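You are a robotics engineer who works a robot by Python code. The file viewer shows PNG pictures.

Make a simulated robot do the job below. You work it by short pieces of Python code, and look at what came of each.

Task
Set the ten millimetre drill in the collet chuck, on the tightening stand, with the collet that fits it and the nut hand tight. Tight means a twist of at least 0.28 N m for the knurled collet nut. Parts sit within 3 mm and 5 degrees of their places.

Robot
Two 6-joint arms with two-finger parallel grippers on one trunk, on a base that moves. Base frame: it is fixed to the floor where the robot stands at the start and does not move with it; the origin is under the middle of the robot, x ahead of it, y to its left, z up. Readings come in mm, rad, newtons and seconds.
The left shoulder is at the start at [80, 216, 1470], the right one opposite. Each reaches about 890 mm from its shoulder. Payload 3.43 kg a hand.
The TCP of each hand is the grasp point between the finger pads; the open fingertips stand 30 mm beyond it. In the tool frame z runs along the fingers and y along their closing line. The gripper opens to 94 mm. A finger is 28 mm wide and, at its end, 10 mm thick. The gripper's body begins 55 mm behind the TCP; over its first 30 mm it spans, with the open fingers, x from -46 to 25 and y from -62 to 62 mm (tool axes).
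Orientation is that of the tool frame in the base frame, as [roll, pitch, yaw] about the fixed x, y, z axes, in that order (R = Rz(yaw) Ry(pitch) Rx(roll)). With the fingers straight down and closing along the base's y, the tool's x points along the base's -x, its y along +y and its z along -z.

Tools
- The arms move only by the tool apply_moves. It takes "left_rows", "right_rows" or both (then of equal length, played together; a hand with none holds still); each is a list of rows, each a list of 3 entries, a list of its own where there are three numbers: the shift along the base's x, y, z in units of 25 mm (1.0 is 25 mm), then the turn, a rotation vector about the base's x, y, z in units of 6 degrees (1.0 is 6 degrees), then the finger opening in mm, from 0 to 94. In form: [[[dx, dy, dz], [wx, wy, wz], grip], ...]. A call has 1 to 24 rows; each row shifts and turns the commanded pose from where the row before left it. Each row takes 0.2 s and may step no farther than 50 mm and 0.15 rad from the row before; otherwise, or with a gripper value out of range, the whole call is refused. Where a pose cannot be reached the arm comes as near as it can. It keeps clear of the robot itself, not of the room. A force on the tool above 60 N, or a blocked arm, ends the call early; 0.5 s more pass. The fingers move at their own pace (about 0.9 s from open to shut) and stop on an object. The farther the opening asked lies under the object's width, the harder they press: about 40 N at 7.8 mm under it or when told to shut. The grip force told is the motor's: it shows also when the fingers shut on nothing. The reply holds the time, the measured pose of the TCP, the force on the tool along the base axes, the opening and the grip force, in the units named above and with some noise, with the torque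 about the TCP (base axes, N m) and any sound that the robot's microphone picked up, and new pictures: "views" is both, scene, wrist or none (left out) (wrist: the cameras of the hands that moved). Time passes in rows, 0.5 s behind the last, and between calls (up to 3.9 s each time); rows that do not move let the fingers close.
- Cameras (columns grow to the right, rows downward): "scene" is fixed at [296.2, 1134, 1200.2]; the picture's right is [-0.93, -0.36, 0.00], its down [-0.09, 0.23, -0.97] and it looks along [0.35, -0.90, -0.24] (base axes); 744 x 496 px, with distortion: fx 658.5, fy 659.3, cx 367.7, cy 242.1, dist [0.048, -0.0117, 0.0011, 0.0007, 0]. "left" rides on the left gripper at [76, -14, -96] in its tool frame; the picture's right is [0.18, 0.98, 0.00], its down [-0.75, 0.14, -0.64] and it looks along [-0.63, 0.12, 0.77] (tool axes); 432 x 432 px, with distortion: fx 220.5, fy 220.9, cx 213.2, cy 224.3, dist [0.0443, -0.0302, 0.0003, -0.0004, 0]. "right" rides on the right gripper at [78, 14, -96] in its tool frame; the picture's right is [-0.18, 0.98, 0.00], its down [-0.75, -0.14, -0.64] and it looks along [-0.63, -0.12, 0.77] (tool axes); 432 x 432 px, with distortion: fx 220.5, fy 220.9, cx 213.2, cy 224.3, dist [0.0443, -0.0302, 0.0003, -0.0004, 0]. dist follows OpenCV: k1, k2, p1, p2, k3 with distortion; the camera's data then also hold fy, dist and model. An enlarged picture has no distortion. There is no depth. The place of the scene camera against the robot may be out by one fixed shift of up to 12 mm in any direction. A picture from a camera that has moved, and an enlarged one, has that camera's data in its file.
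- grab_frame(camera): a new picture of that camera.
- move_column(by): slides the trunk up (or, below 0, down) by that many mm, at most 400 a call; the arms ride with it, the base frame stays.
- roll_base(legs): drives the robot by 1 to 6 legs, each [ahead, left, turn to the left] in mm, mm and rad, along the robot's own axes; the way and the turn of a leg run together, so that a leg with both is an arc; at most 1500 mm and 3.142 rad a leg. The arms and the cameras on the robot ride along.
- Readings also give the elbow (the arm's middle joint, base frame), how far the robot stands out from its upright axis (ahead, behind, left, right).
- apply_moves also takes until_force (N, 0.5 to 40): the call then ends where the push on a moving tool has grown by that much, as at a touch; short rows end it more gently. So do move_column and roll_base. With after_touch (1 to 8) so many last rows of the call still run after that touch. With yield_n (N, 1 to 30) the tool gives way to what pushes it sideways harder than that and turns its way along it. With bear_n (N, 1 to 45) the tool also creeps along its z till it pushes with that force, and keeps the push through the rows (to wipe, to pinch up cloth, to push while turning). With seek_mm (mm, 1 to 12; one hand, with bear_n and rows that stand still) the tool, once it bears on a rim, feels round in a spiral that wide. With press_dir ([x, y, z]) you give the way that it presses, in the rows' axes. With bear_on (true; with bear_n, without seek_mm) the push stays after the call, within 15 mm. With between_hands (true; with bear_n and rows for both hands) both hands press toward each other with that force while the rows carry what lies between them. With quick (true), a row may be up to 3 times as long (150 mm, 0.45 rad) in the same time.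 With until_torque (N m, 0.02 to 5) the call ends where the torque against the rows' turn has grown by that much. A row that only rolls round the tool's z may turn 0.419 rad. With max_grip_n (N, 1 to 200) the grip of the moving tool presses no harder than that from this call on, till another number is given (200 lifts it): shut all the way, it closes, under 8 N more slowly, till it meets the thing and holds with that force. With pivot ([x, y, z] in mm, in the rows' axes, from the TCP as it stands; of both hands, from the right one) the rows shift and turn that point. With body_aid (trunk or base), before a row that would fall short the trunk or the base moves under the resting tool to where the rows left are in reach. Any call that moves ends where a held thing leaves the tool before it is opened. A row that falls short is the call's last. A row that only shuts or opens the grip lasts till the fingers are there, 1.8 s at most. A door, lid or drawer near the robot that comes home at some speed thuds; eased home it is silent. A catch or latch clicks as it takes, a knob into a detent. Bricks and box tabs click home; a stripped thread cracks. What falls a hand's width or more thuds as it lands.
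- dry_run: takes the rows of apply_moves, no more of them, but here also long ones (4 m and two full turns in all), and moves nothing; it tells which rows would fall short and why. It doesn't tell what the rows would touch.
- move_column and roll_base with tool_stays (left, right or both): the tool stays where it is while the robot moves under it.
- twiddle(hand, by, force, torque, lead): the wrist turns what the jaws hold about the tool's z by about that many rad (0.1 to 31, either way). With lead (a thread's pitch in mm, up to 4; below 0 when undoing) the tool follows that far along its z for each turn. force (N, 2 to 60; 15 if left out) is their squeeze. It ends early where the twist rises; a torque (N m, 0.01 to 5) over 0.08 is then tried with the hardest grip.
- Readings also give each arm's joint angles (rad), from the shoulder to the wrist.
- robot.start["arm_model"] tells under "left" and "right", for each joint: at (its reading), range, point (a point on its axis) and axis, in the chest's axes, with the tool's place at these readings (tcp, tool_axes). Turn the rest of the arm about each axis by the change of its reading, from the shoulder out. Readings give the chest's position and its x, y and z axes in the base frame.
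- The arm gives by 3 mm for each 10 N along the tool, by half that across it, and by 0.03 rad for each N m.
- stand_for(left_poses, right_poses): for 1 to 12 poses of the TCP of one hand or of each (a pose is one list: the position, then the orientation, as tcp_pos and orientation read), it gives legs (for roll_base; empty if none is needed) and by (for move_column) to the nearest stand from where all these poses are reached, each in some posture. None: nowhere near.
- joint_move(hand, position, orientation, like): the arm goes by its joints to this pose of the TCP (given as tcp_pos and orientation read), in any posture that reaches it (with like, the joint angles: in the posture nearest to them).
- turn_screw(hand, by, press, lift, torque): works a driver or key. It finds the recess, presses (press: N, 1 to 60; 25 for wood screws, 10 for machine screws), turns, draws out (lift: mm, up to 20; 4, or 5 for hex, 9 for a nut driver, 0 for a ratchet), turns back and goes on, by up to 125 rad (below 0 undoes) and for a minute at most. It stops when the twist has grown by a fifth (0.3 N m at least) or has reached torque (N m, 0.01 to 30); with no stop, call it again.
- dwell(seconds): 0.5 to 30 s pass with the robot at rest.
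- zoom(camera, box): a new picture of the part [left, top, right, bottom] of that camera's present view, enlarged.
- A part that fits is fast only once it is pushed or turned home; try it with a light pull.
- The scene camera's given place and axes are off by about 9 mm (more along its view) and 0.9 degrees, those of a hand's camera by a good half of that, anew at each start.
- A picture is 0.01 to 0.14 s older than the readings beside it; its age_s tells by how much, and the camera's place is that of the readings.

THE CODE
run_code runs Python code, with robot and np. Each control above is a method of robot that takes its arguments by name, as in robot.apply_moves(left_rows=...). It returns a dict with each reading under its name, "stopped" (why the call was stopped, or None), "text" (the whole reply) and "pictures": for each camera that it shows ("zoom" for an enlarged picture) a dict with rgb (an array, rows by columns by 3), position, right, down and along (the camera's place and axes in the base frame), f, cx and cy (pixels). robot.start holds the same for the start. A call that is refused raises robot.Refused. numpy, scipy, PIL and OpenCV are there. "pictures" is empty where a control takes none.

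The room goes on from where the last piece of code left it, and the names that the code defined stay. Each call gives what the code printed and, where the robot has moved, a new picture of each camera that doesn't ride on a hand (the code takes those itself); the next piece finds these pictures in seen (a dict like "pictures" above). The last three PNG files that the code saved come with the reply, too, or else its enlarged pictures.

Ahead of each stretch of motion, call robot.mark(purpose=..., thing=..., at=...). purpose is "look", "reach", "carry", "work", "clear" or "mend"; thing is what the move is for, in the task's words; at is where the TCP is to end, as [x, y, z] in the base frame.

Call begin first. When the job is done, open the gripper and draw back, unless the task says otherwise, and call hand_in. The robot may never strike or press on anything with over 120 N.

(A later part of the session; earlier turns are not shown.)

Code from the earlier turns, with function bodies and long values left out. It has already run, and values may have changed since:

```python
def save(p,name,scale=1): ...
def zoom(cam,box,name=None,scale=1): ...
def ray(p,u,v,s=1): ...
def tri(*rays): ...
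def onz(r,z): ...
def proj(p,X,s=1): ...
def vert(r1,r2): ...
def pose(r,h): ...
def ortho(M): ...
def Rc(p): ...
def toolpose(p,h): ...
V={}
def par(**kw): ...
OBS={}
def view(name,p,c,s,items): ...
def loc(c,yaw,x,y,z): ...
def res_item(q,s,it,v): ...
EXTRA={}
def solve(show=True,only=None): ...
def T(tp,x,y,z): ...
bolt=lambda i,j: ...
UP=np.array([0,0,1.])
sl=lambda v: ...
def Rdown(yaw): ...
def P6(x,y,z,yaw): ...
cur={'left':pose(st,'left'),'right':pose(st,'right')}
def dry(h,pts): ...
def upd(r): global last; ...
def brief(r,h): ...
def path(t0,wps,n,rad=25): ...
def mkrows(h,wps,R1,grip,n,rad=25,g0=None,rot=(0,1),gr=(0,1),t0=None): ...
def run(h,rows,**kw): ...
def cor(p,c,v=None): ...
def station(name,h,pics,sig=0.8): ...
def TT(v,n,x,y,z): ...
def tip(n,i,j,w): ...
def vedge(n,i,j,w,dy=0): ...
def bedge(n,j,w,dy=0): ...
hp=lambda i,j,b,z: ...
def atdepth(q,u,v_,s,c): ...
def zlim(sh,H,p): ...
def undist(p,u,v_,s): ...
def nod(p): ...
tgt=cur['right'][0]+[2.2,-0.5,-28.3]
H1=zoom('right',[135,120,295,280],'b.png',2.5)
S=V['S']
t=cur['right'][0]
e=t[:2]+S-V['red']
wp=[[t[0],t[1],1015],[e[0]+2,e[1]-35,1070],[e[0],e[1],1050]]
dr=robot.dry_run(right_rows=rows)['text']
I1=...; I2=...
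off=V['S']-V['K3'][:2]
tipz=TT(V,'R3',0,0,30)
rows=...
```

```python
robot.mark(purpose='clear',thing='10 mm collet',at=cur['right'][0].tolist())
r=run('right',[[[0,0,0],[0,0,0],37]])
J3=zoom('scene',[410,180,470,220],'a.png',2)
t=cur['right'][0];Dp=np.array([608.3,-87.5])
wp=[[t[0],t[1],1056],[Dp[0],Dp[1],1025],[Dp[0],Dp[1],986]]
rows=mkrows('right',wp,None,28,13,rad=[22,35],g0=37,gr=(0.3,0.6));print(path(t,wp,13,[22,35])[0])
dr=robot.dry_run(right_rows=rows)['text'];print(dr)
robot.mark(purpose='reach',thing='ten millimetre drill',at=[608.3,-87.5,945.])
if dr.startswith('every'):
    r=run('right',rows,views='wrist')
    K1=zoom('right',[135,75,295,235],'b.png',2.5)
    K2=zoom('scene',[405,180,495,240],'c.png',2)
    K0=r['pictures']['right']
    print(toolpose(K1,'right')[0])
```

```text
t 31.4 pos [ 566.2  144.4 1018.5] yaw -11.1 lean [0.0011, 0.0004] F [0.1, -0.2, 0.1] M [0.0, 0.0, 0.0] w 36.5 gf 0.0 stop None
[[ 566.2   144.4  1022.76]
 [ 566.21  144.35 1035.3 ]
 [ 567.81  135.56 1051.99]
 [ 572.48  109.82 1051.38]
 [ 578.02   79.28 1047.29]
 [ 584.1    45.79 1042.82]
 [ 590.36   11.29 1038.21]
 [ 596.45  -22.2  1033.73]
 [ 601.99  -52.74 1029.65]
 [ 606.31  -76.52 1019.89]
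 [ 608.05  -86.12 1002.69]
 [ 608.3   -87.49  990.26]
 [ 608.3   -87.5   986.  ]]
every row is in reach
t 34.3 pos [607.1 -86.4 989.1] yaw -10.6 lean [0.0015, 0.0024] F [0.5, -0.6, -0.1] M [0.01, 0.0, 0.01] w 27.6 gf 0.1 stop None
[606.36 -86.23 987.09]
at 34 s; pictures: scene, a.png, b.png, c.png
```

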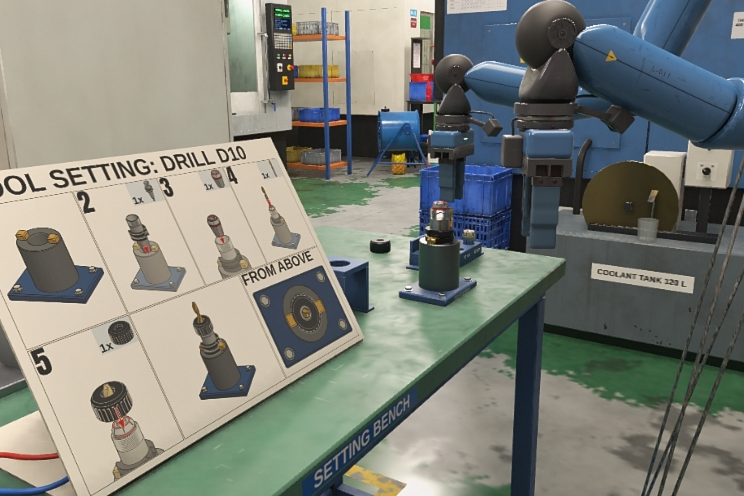

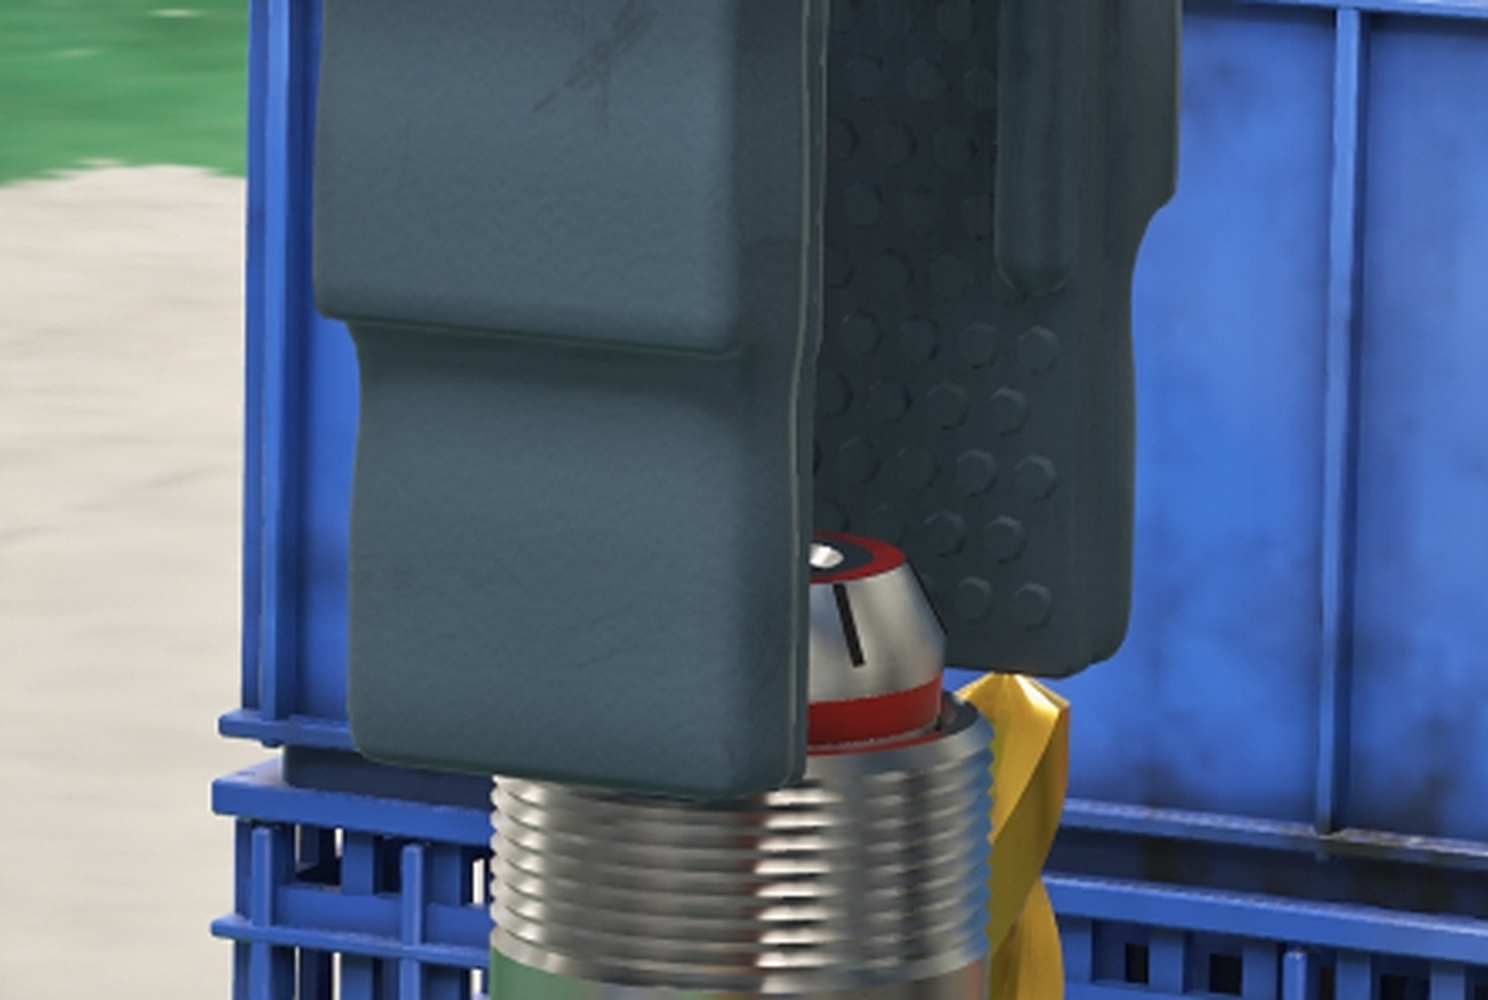

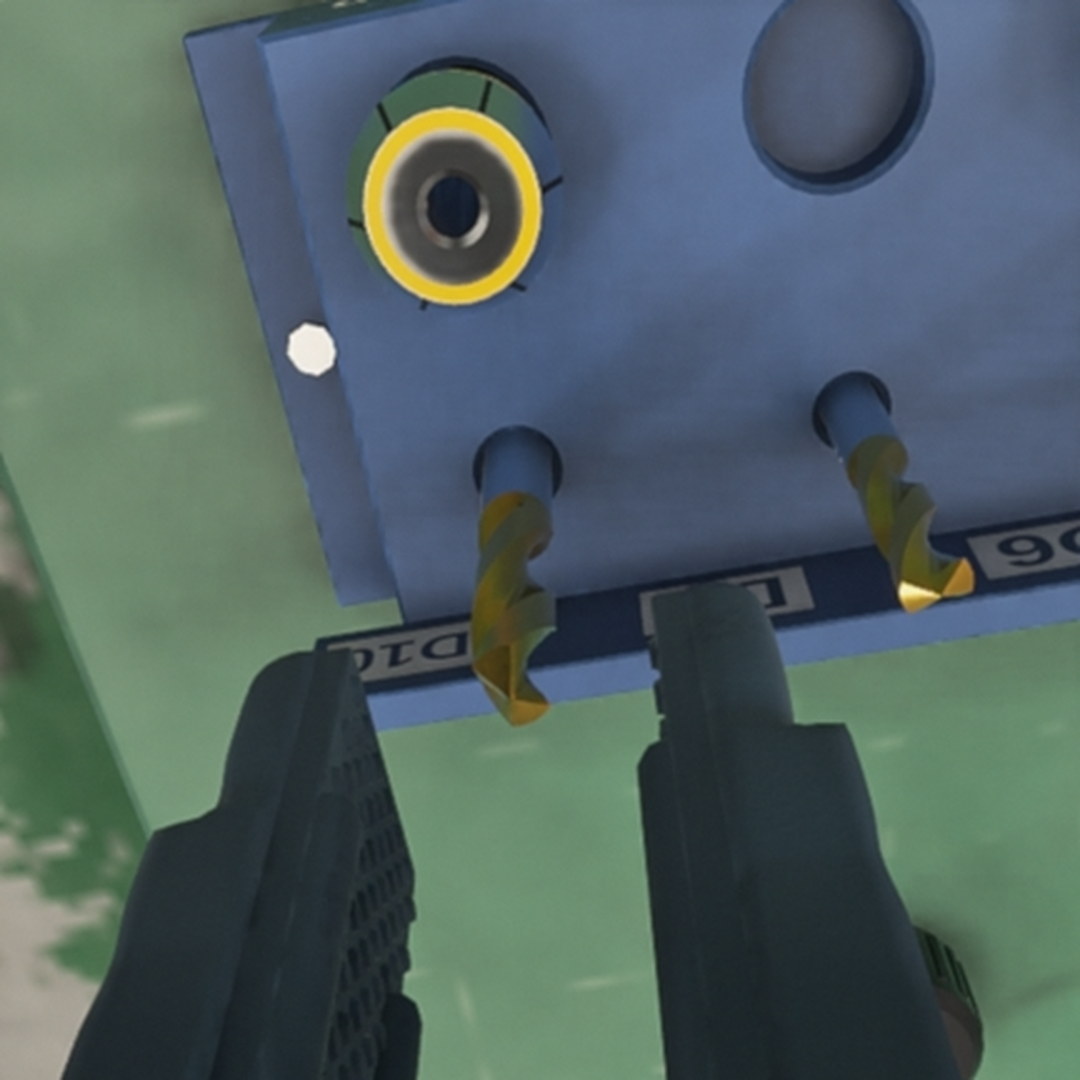

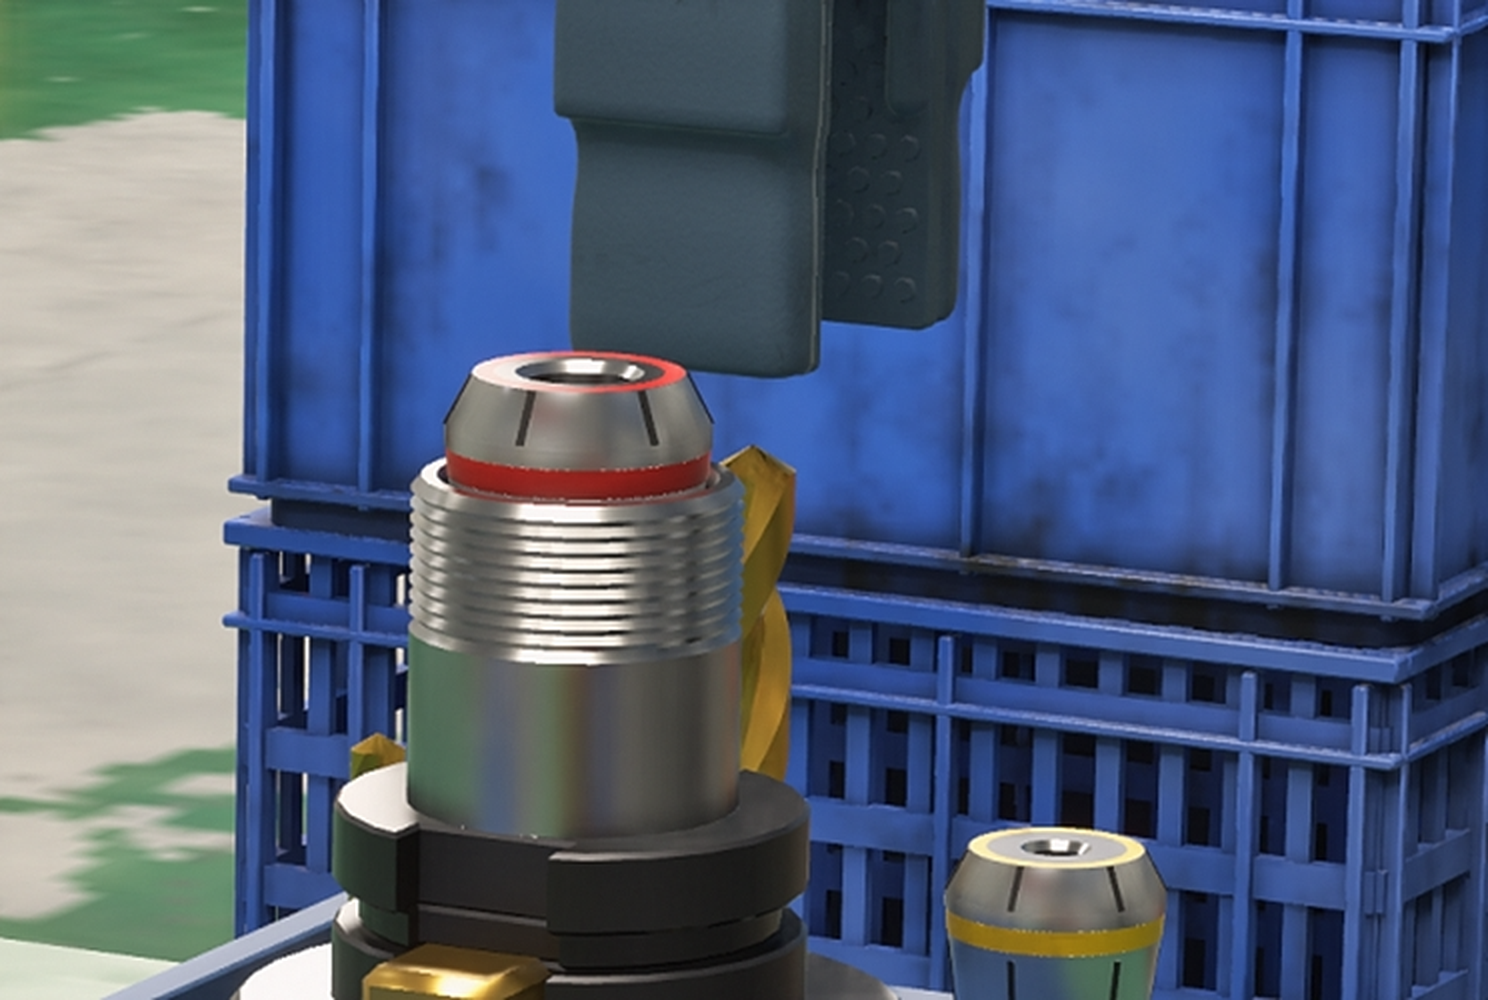

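```python
station('R4','right',[K1],1.2)
par(Dr=([608.3,-87.5],5),Dz=(946,3),DR=(5,0.5),K4=([565.5,147,1000],3))
view('K1',K1,'right',2.5,[('pt',tip('R4',1,-1,27.6),(350,648),.25),('pt',tip('R4',1,1,27.6),(652,597),.25),
  ('cir',lambda v:(np.r_[v['yel'],v['Kz']],v['Kr']),[(363,205),(542,208),(453,107),(455,305)],.2),('pt',lambda v:v['rc'],(258,41),.5),('pt',lambda v:np.r_[v['rc2'],v['z0']+v['hf']],(184,39),.5),
  ('cyl',lambda v:(v['Dr'],v['DR']),[(482,485),(552,485),(480,520),(471,635),(555,615)],.25)])
view('K2',K2,'scene',2,[('line',bedge('R4',1,27.6,9),[(700,373),(775,378)],.4),('line',bedge('R4',-1,27.6),[(830,321),(910,329)],.3),('line',vedge('R4',1,1,27.6),[(820,345)],.4),('line',vedge('R4',-1,1,27.6,8),[(570,335)],.4),
  ('pt',lambda v:np.r_[v['Dr'],v['Dz']],(752,445),.25),('cyl',lambda v:(v['Dr'],v['DR']),[(795,475),(790,680)],.2),
  ('cir',lambda v:(v['K4'],v['Kr']),[(471,371),(687,373),(579,351),(579,393)],.2)])
OBS['A4'][3].append(('cyl',lambda v:(v['Dr'],v['DR']),[(576,222),(639,222),(573,385),(636,365)],.25))
EXTRA['k4']=lambda v:(v['K4'][:2]-v['S'])/0.3
solve(show=False,only=['Dr','Dz','DR','K4','S','R4','right_t','right_r'])
off=np.r_[V['Dr'],V['Dz']]-TT(V,'R4',0,0,30);print(off)
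if np.abs(off[:2]).max()<4:
    tgt=cur['right'][0]+[off[0],off[1],off[2]-31]
    rows=mkrows('right',[tgt],None,20,5,g0=28)+[[[0,0,0],[0,0,0],0]]
    robot.mark(purpose='reach',thing='ten millimetre drill',at=tgt.tolist())
    r=run('right',rows,views='wrist',max_grip_n=30)
    L1=zoom('right',[135,120,295,280],'b.png',2.5)
    L2=zoom('scene',[405,180,495,240],'c.png',2)
    print(toolpose(L1,'right')[0])
```

```text
right_t [0.93, 7.09, -5.15] +- [0.283, 0.361, 0.447]
right_r [0.006, -0.0023, -0.006] +- [0.002, 0.002, 0.001]
S [565.49, 146.94] +- [0.377, 0.441]
R4 [0.29, 0.21, 1.8] +- [0.432, 0.447, 0.464]
Dr [608.22, -88.18] +- [0.469, 0.504]
Dz 945.7 +- [0.577]
DR 4.98 +- [0.078]
K4 [565.69, 146.99, 999.43] +- [0.402, 0.526, 0.501]
[  1.4   -2.18 -13.18]
t 36.8 pos [610.3 -88.4 944.6] yaw -10.6 lean [0.0001, 0.0006] F [0.1, 0.8, 0.4] M [0.02, 0.06, 0.01] w 8.9 gf 27.2 stop None
[609.07 -86.99 942.11]
at 37 s; pictures: scene, b.png, c.png
```

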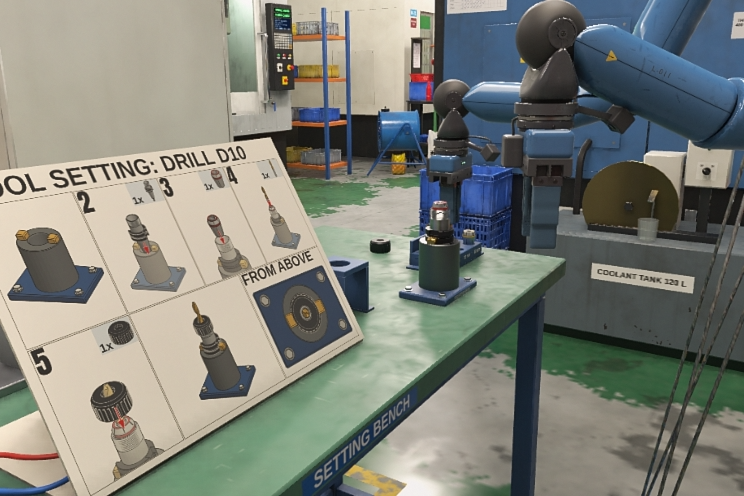

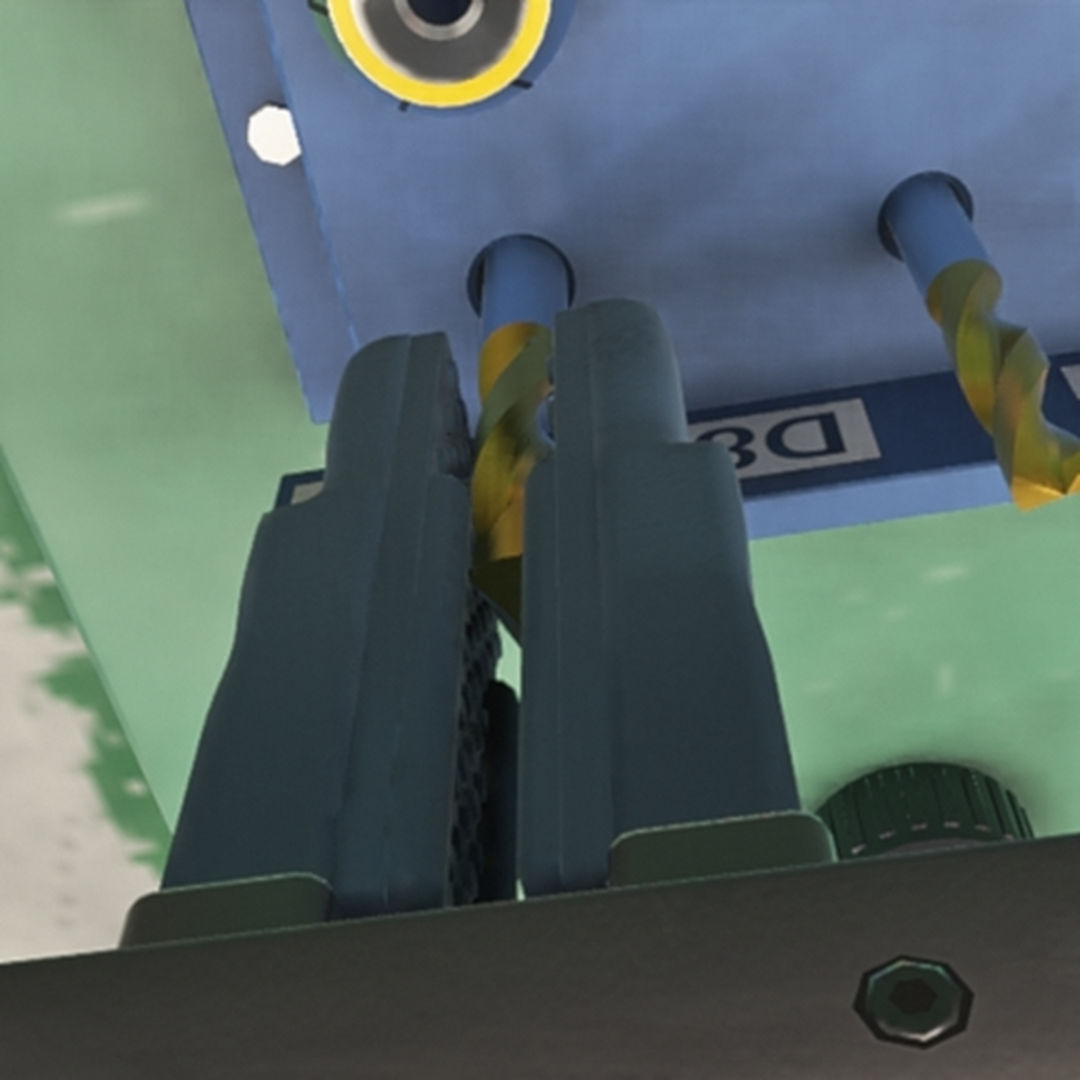

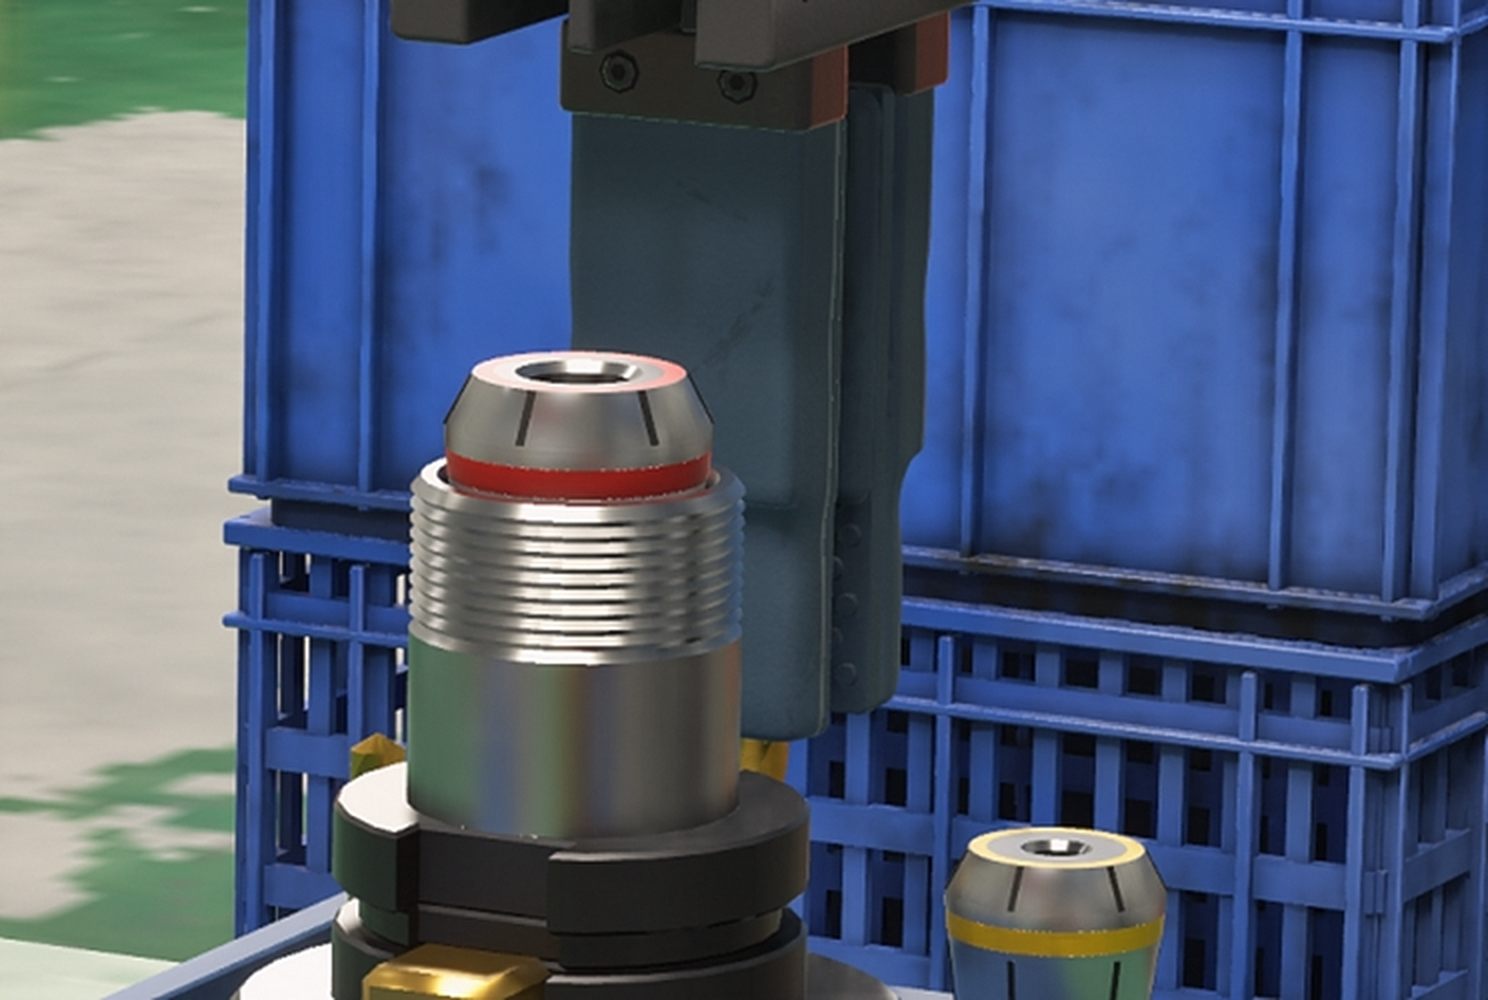

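```python
t=cur['right'][0];e=t[:2]+V['K4'][:2]-V['Dr']
wp=[[t[0],t[1],1048],[e[0]+6,e[1]-32,1110],[e[0],e[1],1097]]
rows=mkrows('right',wp,None,0,16,rad=[50,35]);print(path(t,wp,16,[50,35])[0])
dr=robot.dry_run(right_rows=rows)['text'];print(dr)
robot.mark(purpose='carry',thing='ten millimetre drill',at=[566.,147.,1045.])
if dr.startswith('every'):
    r=run('right',rows,views='wrist')
    M0=zoom('right',[130,45,300,215],'a.png',2.5)
    M1=zoom('right',[178,110,250,182],'b.png',2.5)
    M2=zoom('scene',[398,160,488,220],'c.png',2)
    print(toolpose(M1,'right')[0])
```

```text
[[ 610.3   -88.4   947.85]
 [ 610.3   -88.4   957.49]
 [ 610.3   -88.4   973.13]
 [ 610.3   -88.4   994.18]
 [ 609.82  -85.72 1019.59]
 [ 607.3   -71.73 1044.78]
 [ 602.54  -45.22 1061.02]
 [ 596.95  -14.13 1070.66]
 [ 591.35   16.99 1080.16]
 [ 585.97   46.93 1089.3 ]
 [ 581.01   74.51 1097.71]
 [ 576.59   99.03 1103.66]
 [ 572.81  119.69 1104.  ]
 [ 570.01  134.79 1101.16]
 [ 568.34  143.79 1098.17]
 [ 567.78  146.77 1097.  ]]
every row is in reach
t 40.4 pos [ 566.6  146.7 1095.2] yaw -10.5 lean [0.0001, 0.0006] F [1.2, 0.4, 0.1] M [0.01, -0.02, 0.01] w 8.9 gf 27.5 stop None
[ 567.25  147.05 1094.52]
at 40 s; pictures: scene, a.png, b.png, c.png
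```

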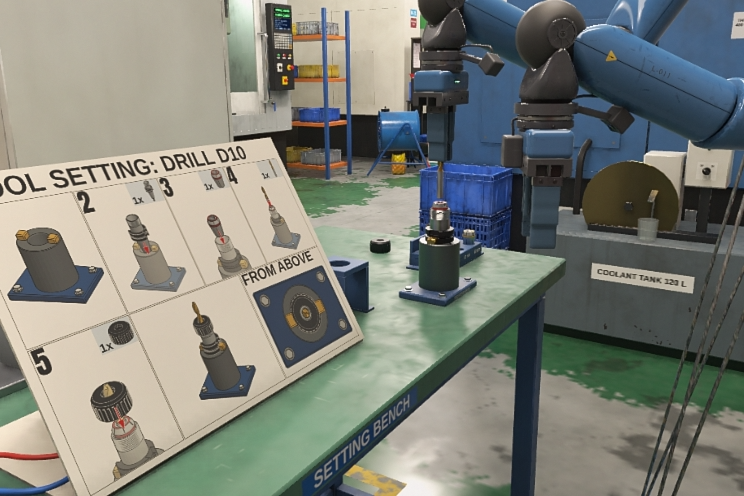

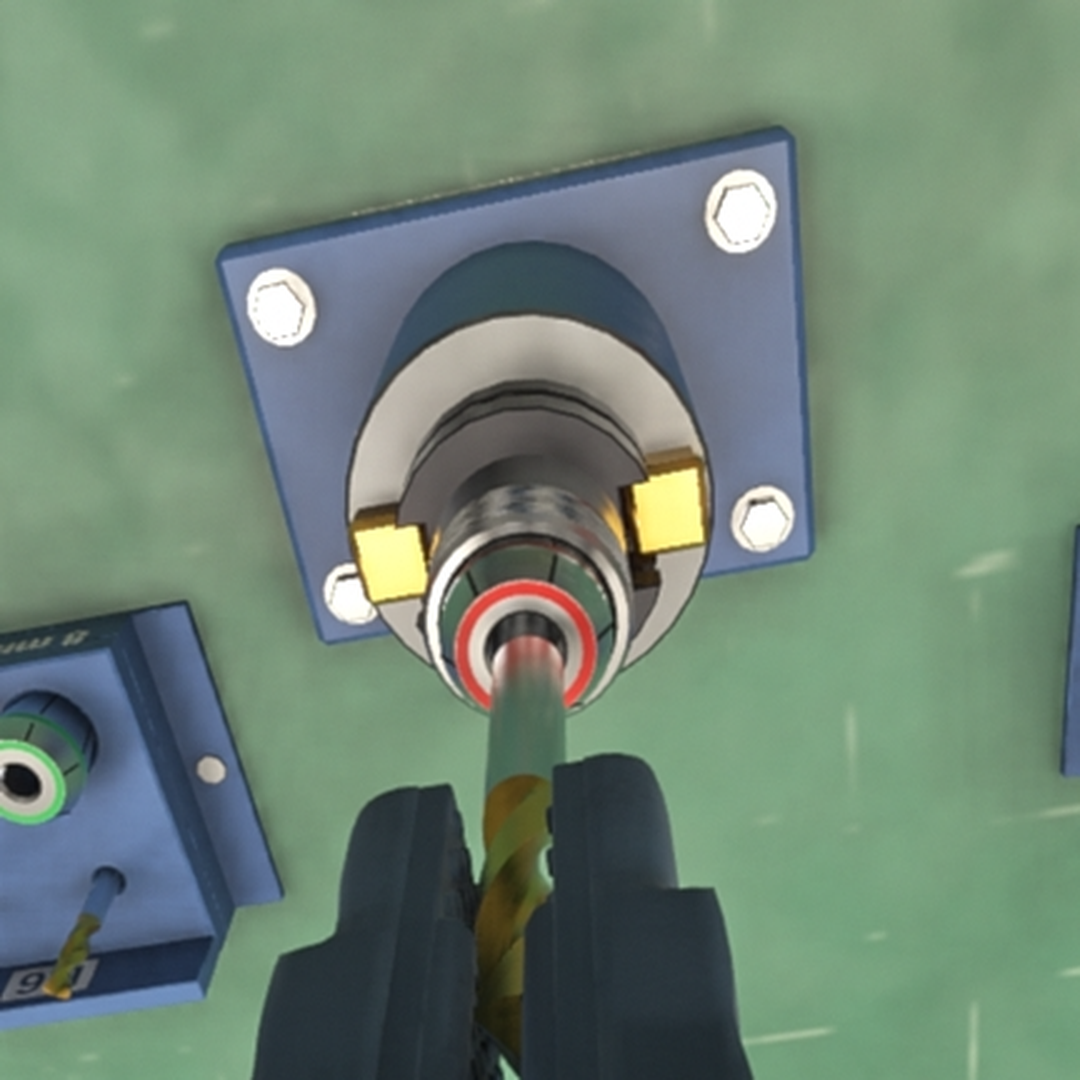

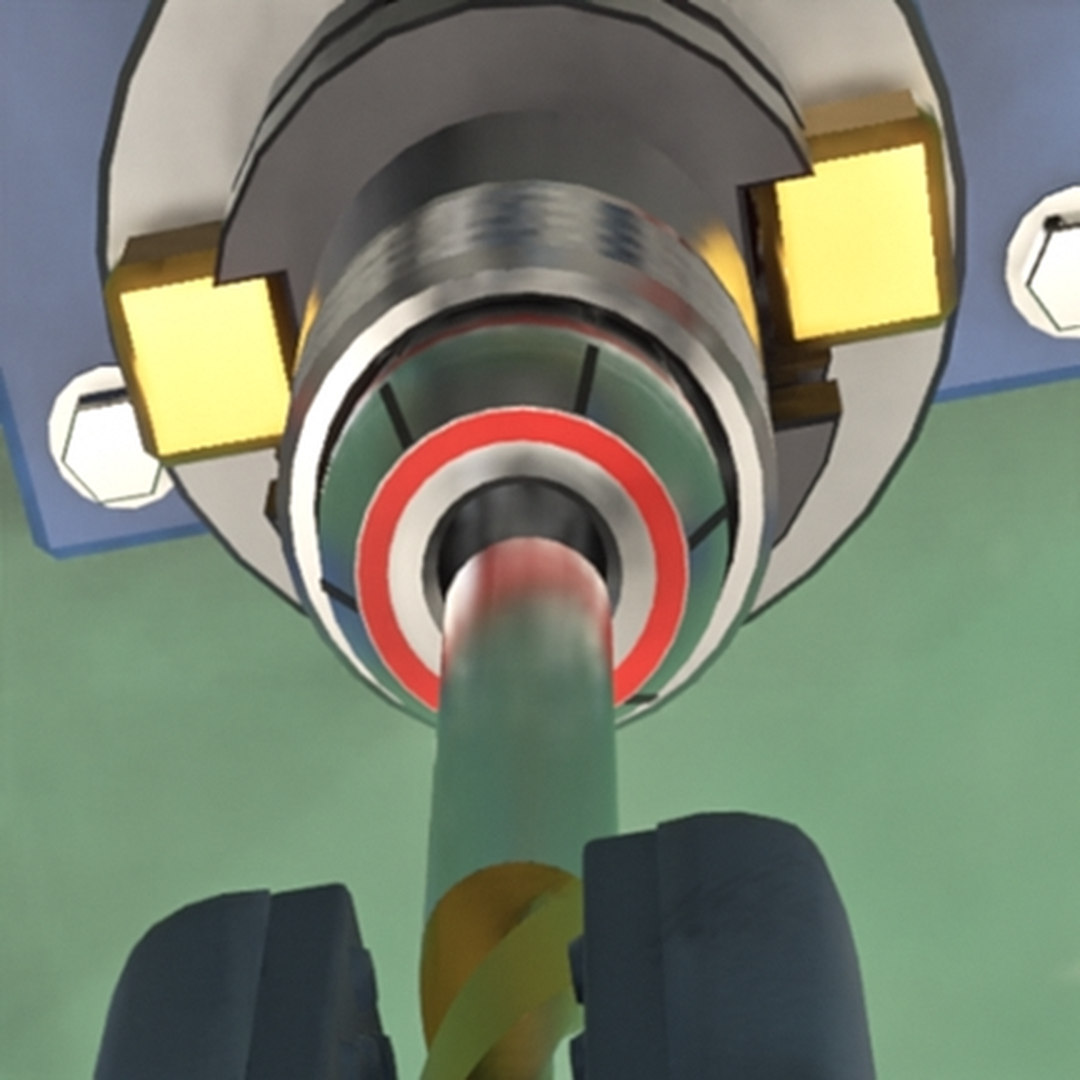

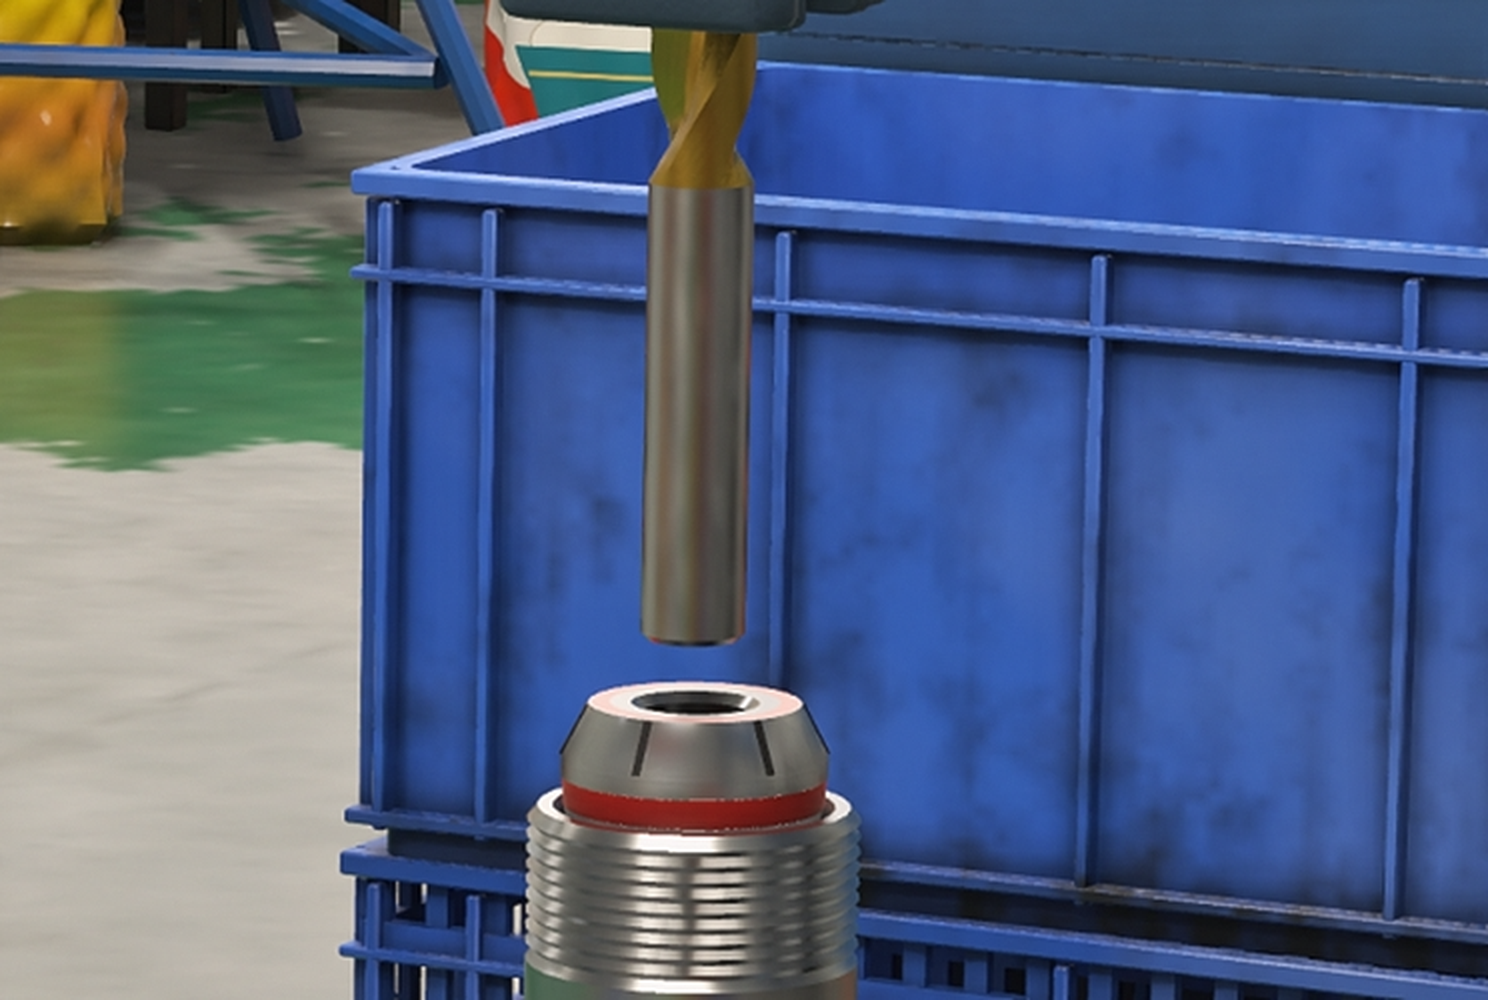

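```python
station('R5','right',[M0,M1],1.2)
par(Db=([565.7,147,1006],4),Dt=([565.7,147,1049],4))
view('M0',M0,'right',2.5,[('pt',bolt(-1,-1),(278,310),.4),('pt',bolt(-1,1),(742,215),.4),('pt',bolt(1,1),(765,523),.4),('pt',lambda v:np.r_[v['rf'],v['z0']+v['hf']],(281,899),.6)])
view('M1',M1,'right',2.5,[('cir',lambda v:(v['K4'],v['Kr']),[(356,578),(690,572),(523,406),(400,459),(645,459),(430,704),(625,699)],.12),
  ('cyl',lambda v:(v['Db'],v['DR']),[(442,625),(612,625)],.1),('cir',lambda v:(v['Db'],v['DR']),[(527,537)],.15),('cir',lambda v:(v['Dt'],v['DR']),[(525,861),(420,965),(450,888)],.15)])
view('M2',M2,'scene',2,[('cir',lambda v:(v['K4'],v['Kr']),[(587,701),(804,703),(695,681),(695,723)],.12),('cyl',lambda v:(v['Db'],v['DR']),[(640,630),(745,630)],.1),('cir',lambda v:(v['Db'],v['DR']),[(692,641)],.15),
  ('cyl',lambda v:(v['Dt'],v['DR']),[(649,185),(754,185)],.1),('cir',lambda v:(v['Dt'],v['DR']),[(701,188)],.15)])
solve(show=False,only=['Db','Dt','K4','S','R5'])
print(V['K4']-V['Db'],V['Dt']-V['Db'])
for n in('M1','M2'):
    p,c,s,items=OBS[n];print([np.round(res_item(cor(p,c),s,it,V)*it[3],2) for it in items])
```

```text
S [565.5, 146.93] +- [0.361, 0.413]
K4 [565.75, 146.89, 999.35] +- [0.364, 0.433, 0.47]
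R5 [-0.31, -0.07, 0.98] +- [0.427, 0.442, 0.732]
Db [566.06, 147.11, 1006.18] +- [0.367, 0.443, 0.489]
Dt [566.01, 147.09, 1049.35] +- [0.375, 0.47, 0.508]
[-0.31 -0.22 -6.83] [-0.05 -0.02 43.18]
[array([ 0.03,  0.03, -0.09, -0.06, -0.06, -0.09, -0.04]), array([0.06, 0.05]), array([0.04]), array([0.06, 0.03, 0.01])]
[array([0.08, 0.15, 0.11, 0.09]), array([ 0.  , -0.03]), array([-0.01]), array([-0.05, -0.08]), array([-0.02])]
at 40 s; pictures: none, as the robot has not moved
```

```python
off=(V['K4']-V['Db'])[:2]
dz=[2,2.5,2,2,2,3,4,4,4,4,4,4,3,2,2,2,2,2,2,2,2,2]
rows=[[[(off[0]/25/2 if i<2 else 0),(off[1]/25/2 if i<2 else 0),-d/25],[0,0,0],0] for i,d in enumerate(dz)]
robot.mark(purpose='carry',thing='ten millimetre drill',at=[566.,147.,1045.])
r=run('right',rows,views='wrist',until_force=5)
N1=zoom('right',[150,100,280,230],'b.png',2.5)
N2=zoom('scene',[398,160,488,220],'c.png',2)
print(sum(dz),toolpose(N1,'right')[0])
```

```text
t 44.9 pos [ 567.4  147.8 1049. ] yaw -10.6 lean [0.0005, -0.0027] F [0.0, -0.9, 0.3] M [-0.01, 0.04, 0.01] w 8.9 gf 26.9 stop stopped in row 20 (right hand): the force on the tool changed by as much as was asked; the commanded pose now lies on the row's line, as far along as the tool got
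58.5 [ 567.3   147.2  1047.55]
at 45 s; pictures: scene, b.png, c.png
```

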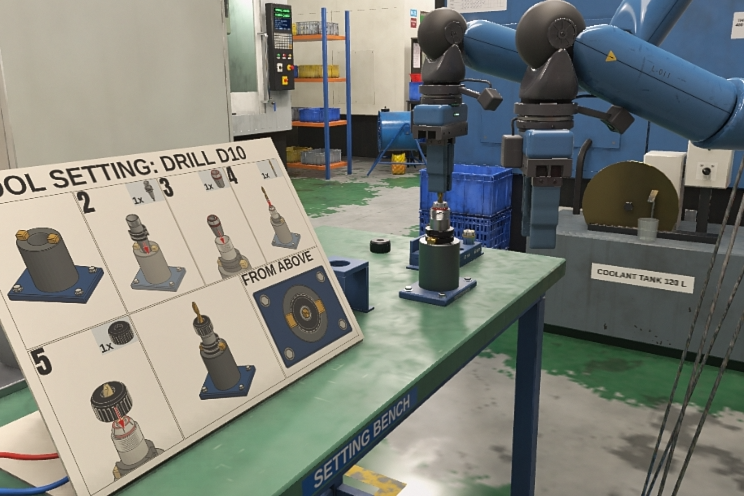

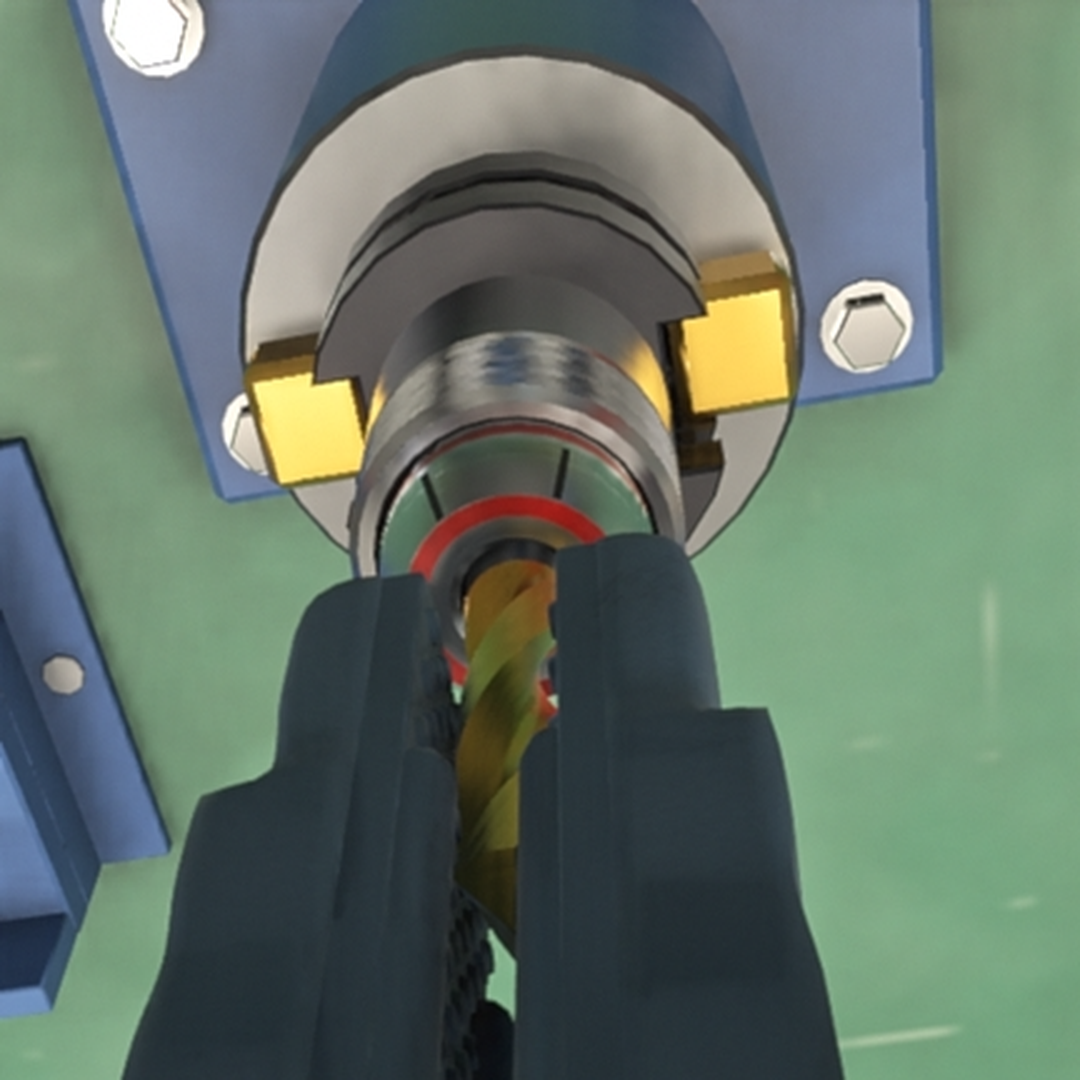

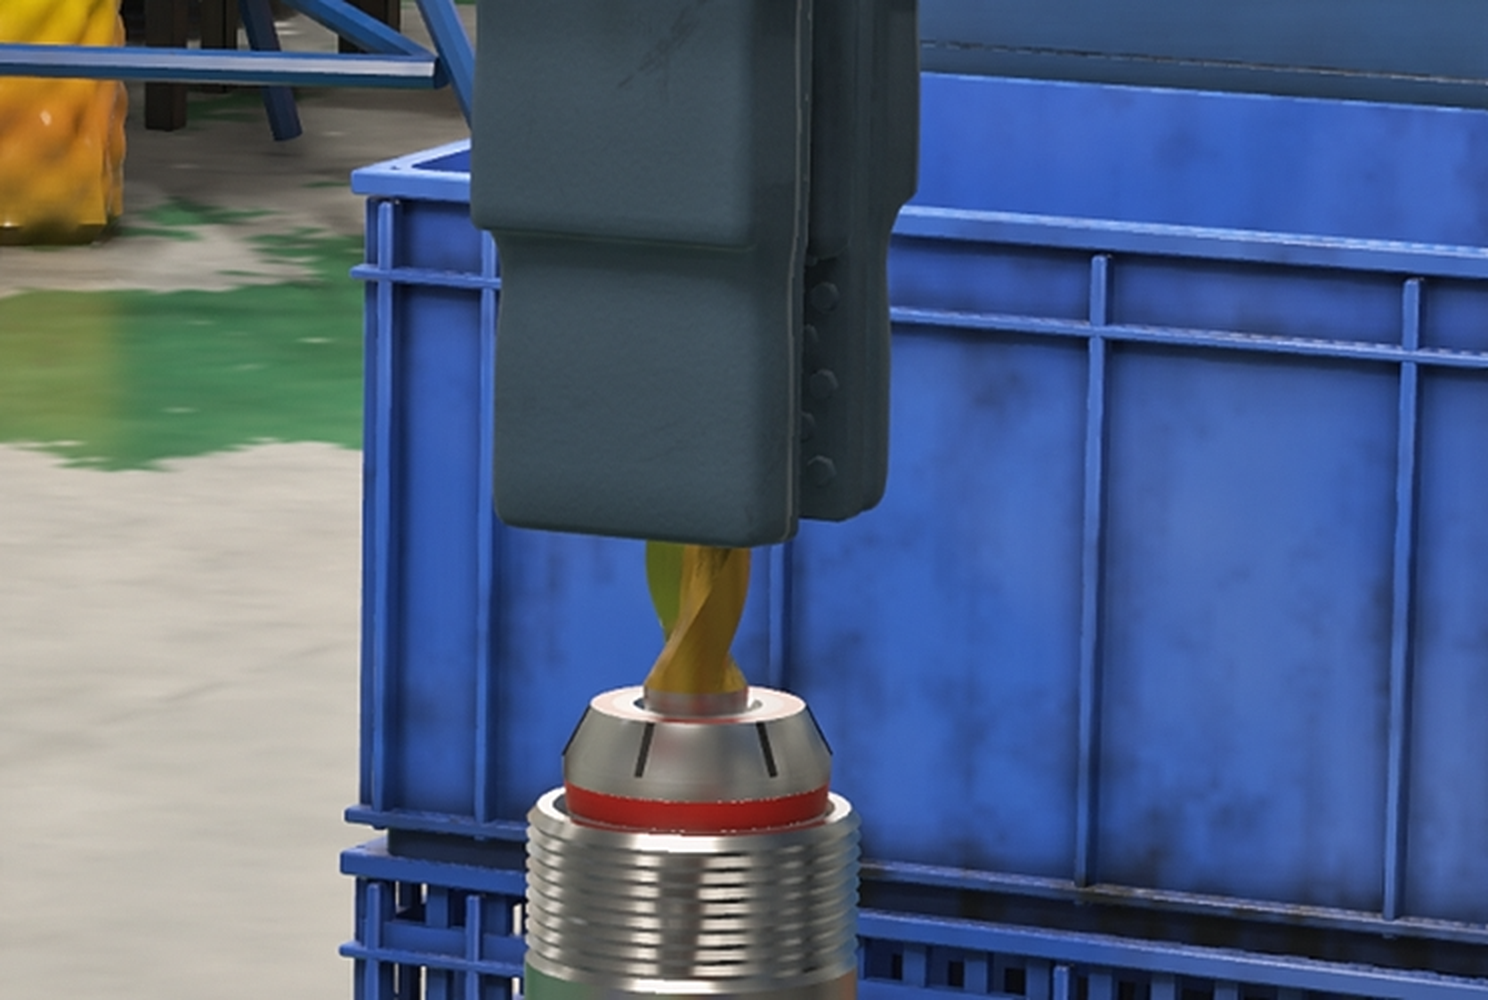

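```python
t=cur['right'][0];Np=V['N']
robot.mark(purpose='clear',thing='ten millimetre drill',at=t.tolist())
r=run('right',[[[0,0,0],[0,0,0],34]])
t=cur['right'][0]
wp=[[t[0]+3,t[1],1094],[Np[0],Np[1],1034]]
rows=mkrows('right',wp,Rdown(np.radians(30)),58,12,rad=[26],g0=34,gr=(0,0.15),rot=(0.25,1));print(path(t,wp,12,[26])[0])
dr=robot.dry_run(right_rows=rows)['text'];print(dr)
robot.mark(purpose='reach',thing='knurled collet nut',at=[float(Np[0]),float(Np[1]),884.])
if dr.startswith('every'):
    r=run('right',rows)
    if r['stopped'] is None:
        r=upd(robot.move_column(by=-115));brief(r,'right')
    O0=zoom('scene',[398,160,488,220],'a.png',2)
    O1=zoom('right',[125,95,305,275],'b.png',2.5)
    O2=zoom('scene',[335,205,425,265],'c.png',2)
    print(toolpose(O1,'right')[0])
```

```text
t 45.6 pos [ 567.7  147.9 1048.6] yaw -10.6 lean [0.0005, -0.0027] F [0.5, 0.3, 0.2] M [-0.04, -0.02, -0.02] w 34.1 gf 0.0 stop None
[[ 568.05  147.9  1053.92]
 [ 569.12  147.86 1069.52]
 [ 578.06  138.8  1088.73]
 [ 598.47  114.36 1084.42]
 [ 621.98   85.97 1076.31]
 [ 647.2    55.5  1067.61]
 [ 672.43   25.03 1058.91]
 [ 695.93   -3.36 1050.81]
 [ 716.12  -27.74 1043.85]
 [ 731.61  -46.44 1038.5 ]
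 [ 741.34  -58.2  1035.15]
 [ 744.67  -62.22 1034.  ]]
every row is in reach
t 48.4 pos [ 742.3  -64.6 1033.6] yaw 29.8 lean [0.0013, 0.0037] F [-0.1, -0.9, -0.2] M [-0.02, 0.0, -0.01] w 58.3 gf 0.1 stop None
t 50.4 pos [741.3 -63.7 918.5] yaw 29.7 lean [0.0013, 0.0037] F [-0.2, 0.9, 1.3] M [-0.01, -0.02, 0.02] w 58.3 gf 0.1 stop None
[741.29 -62.35 917.65]
at 50 s; pictures: scene, a.png, b.png, c.png
```

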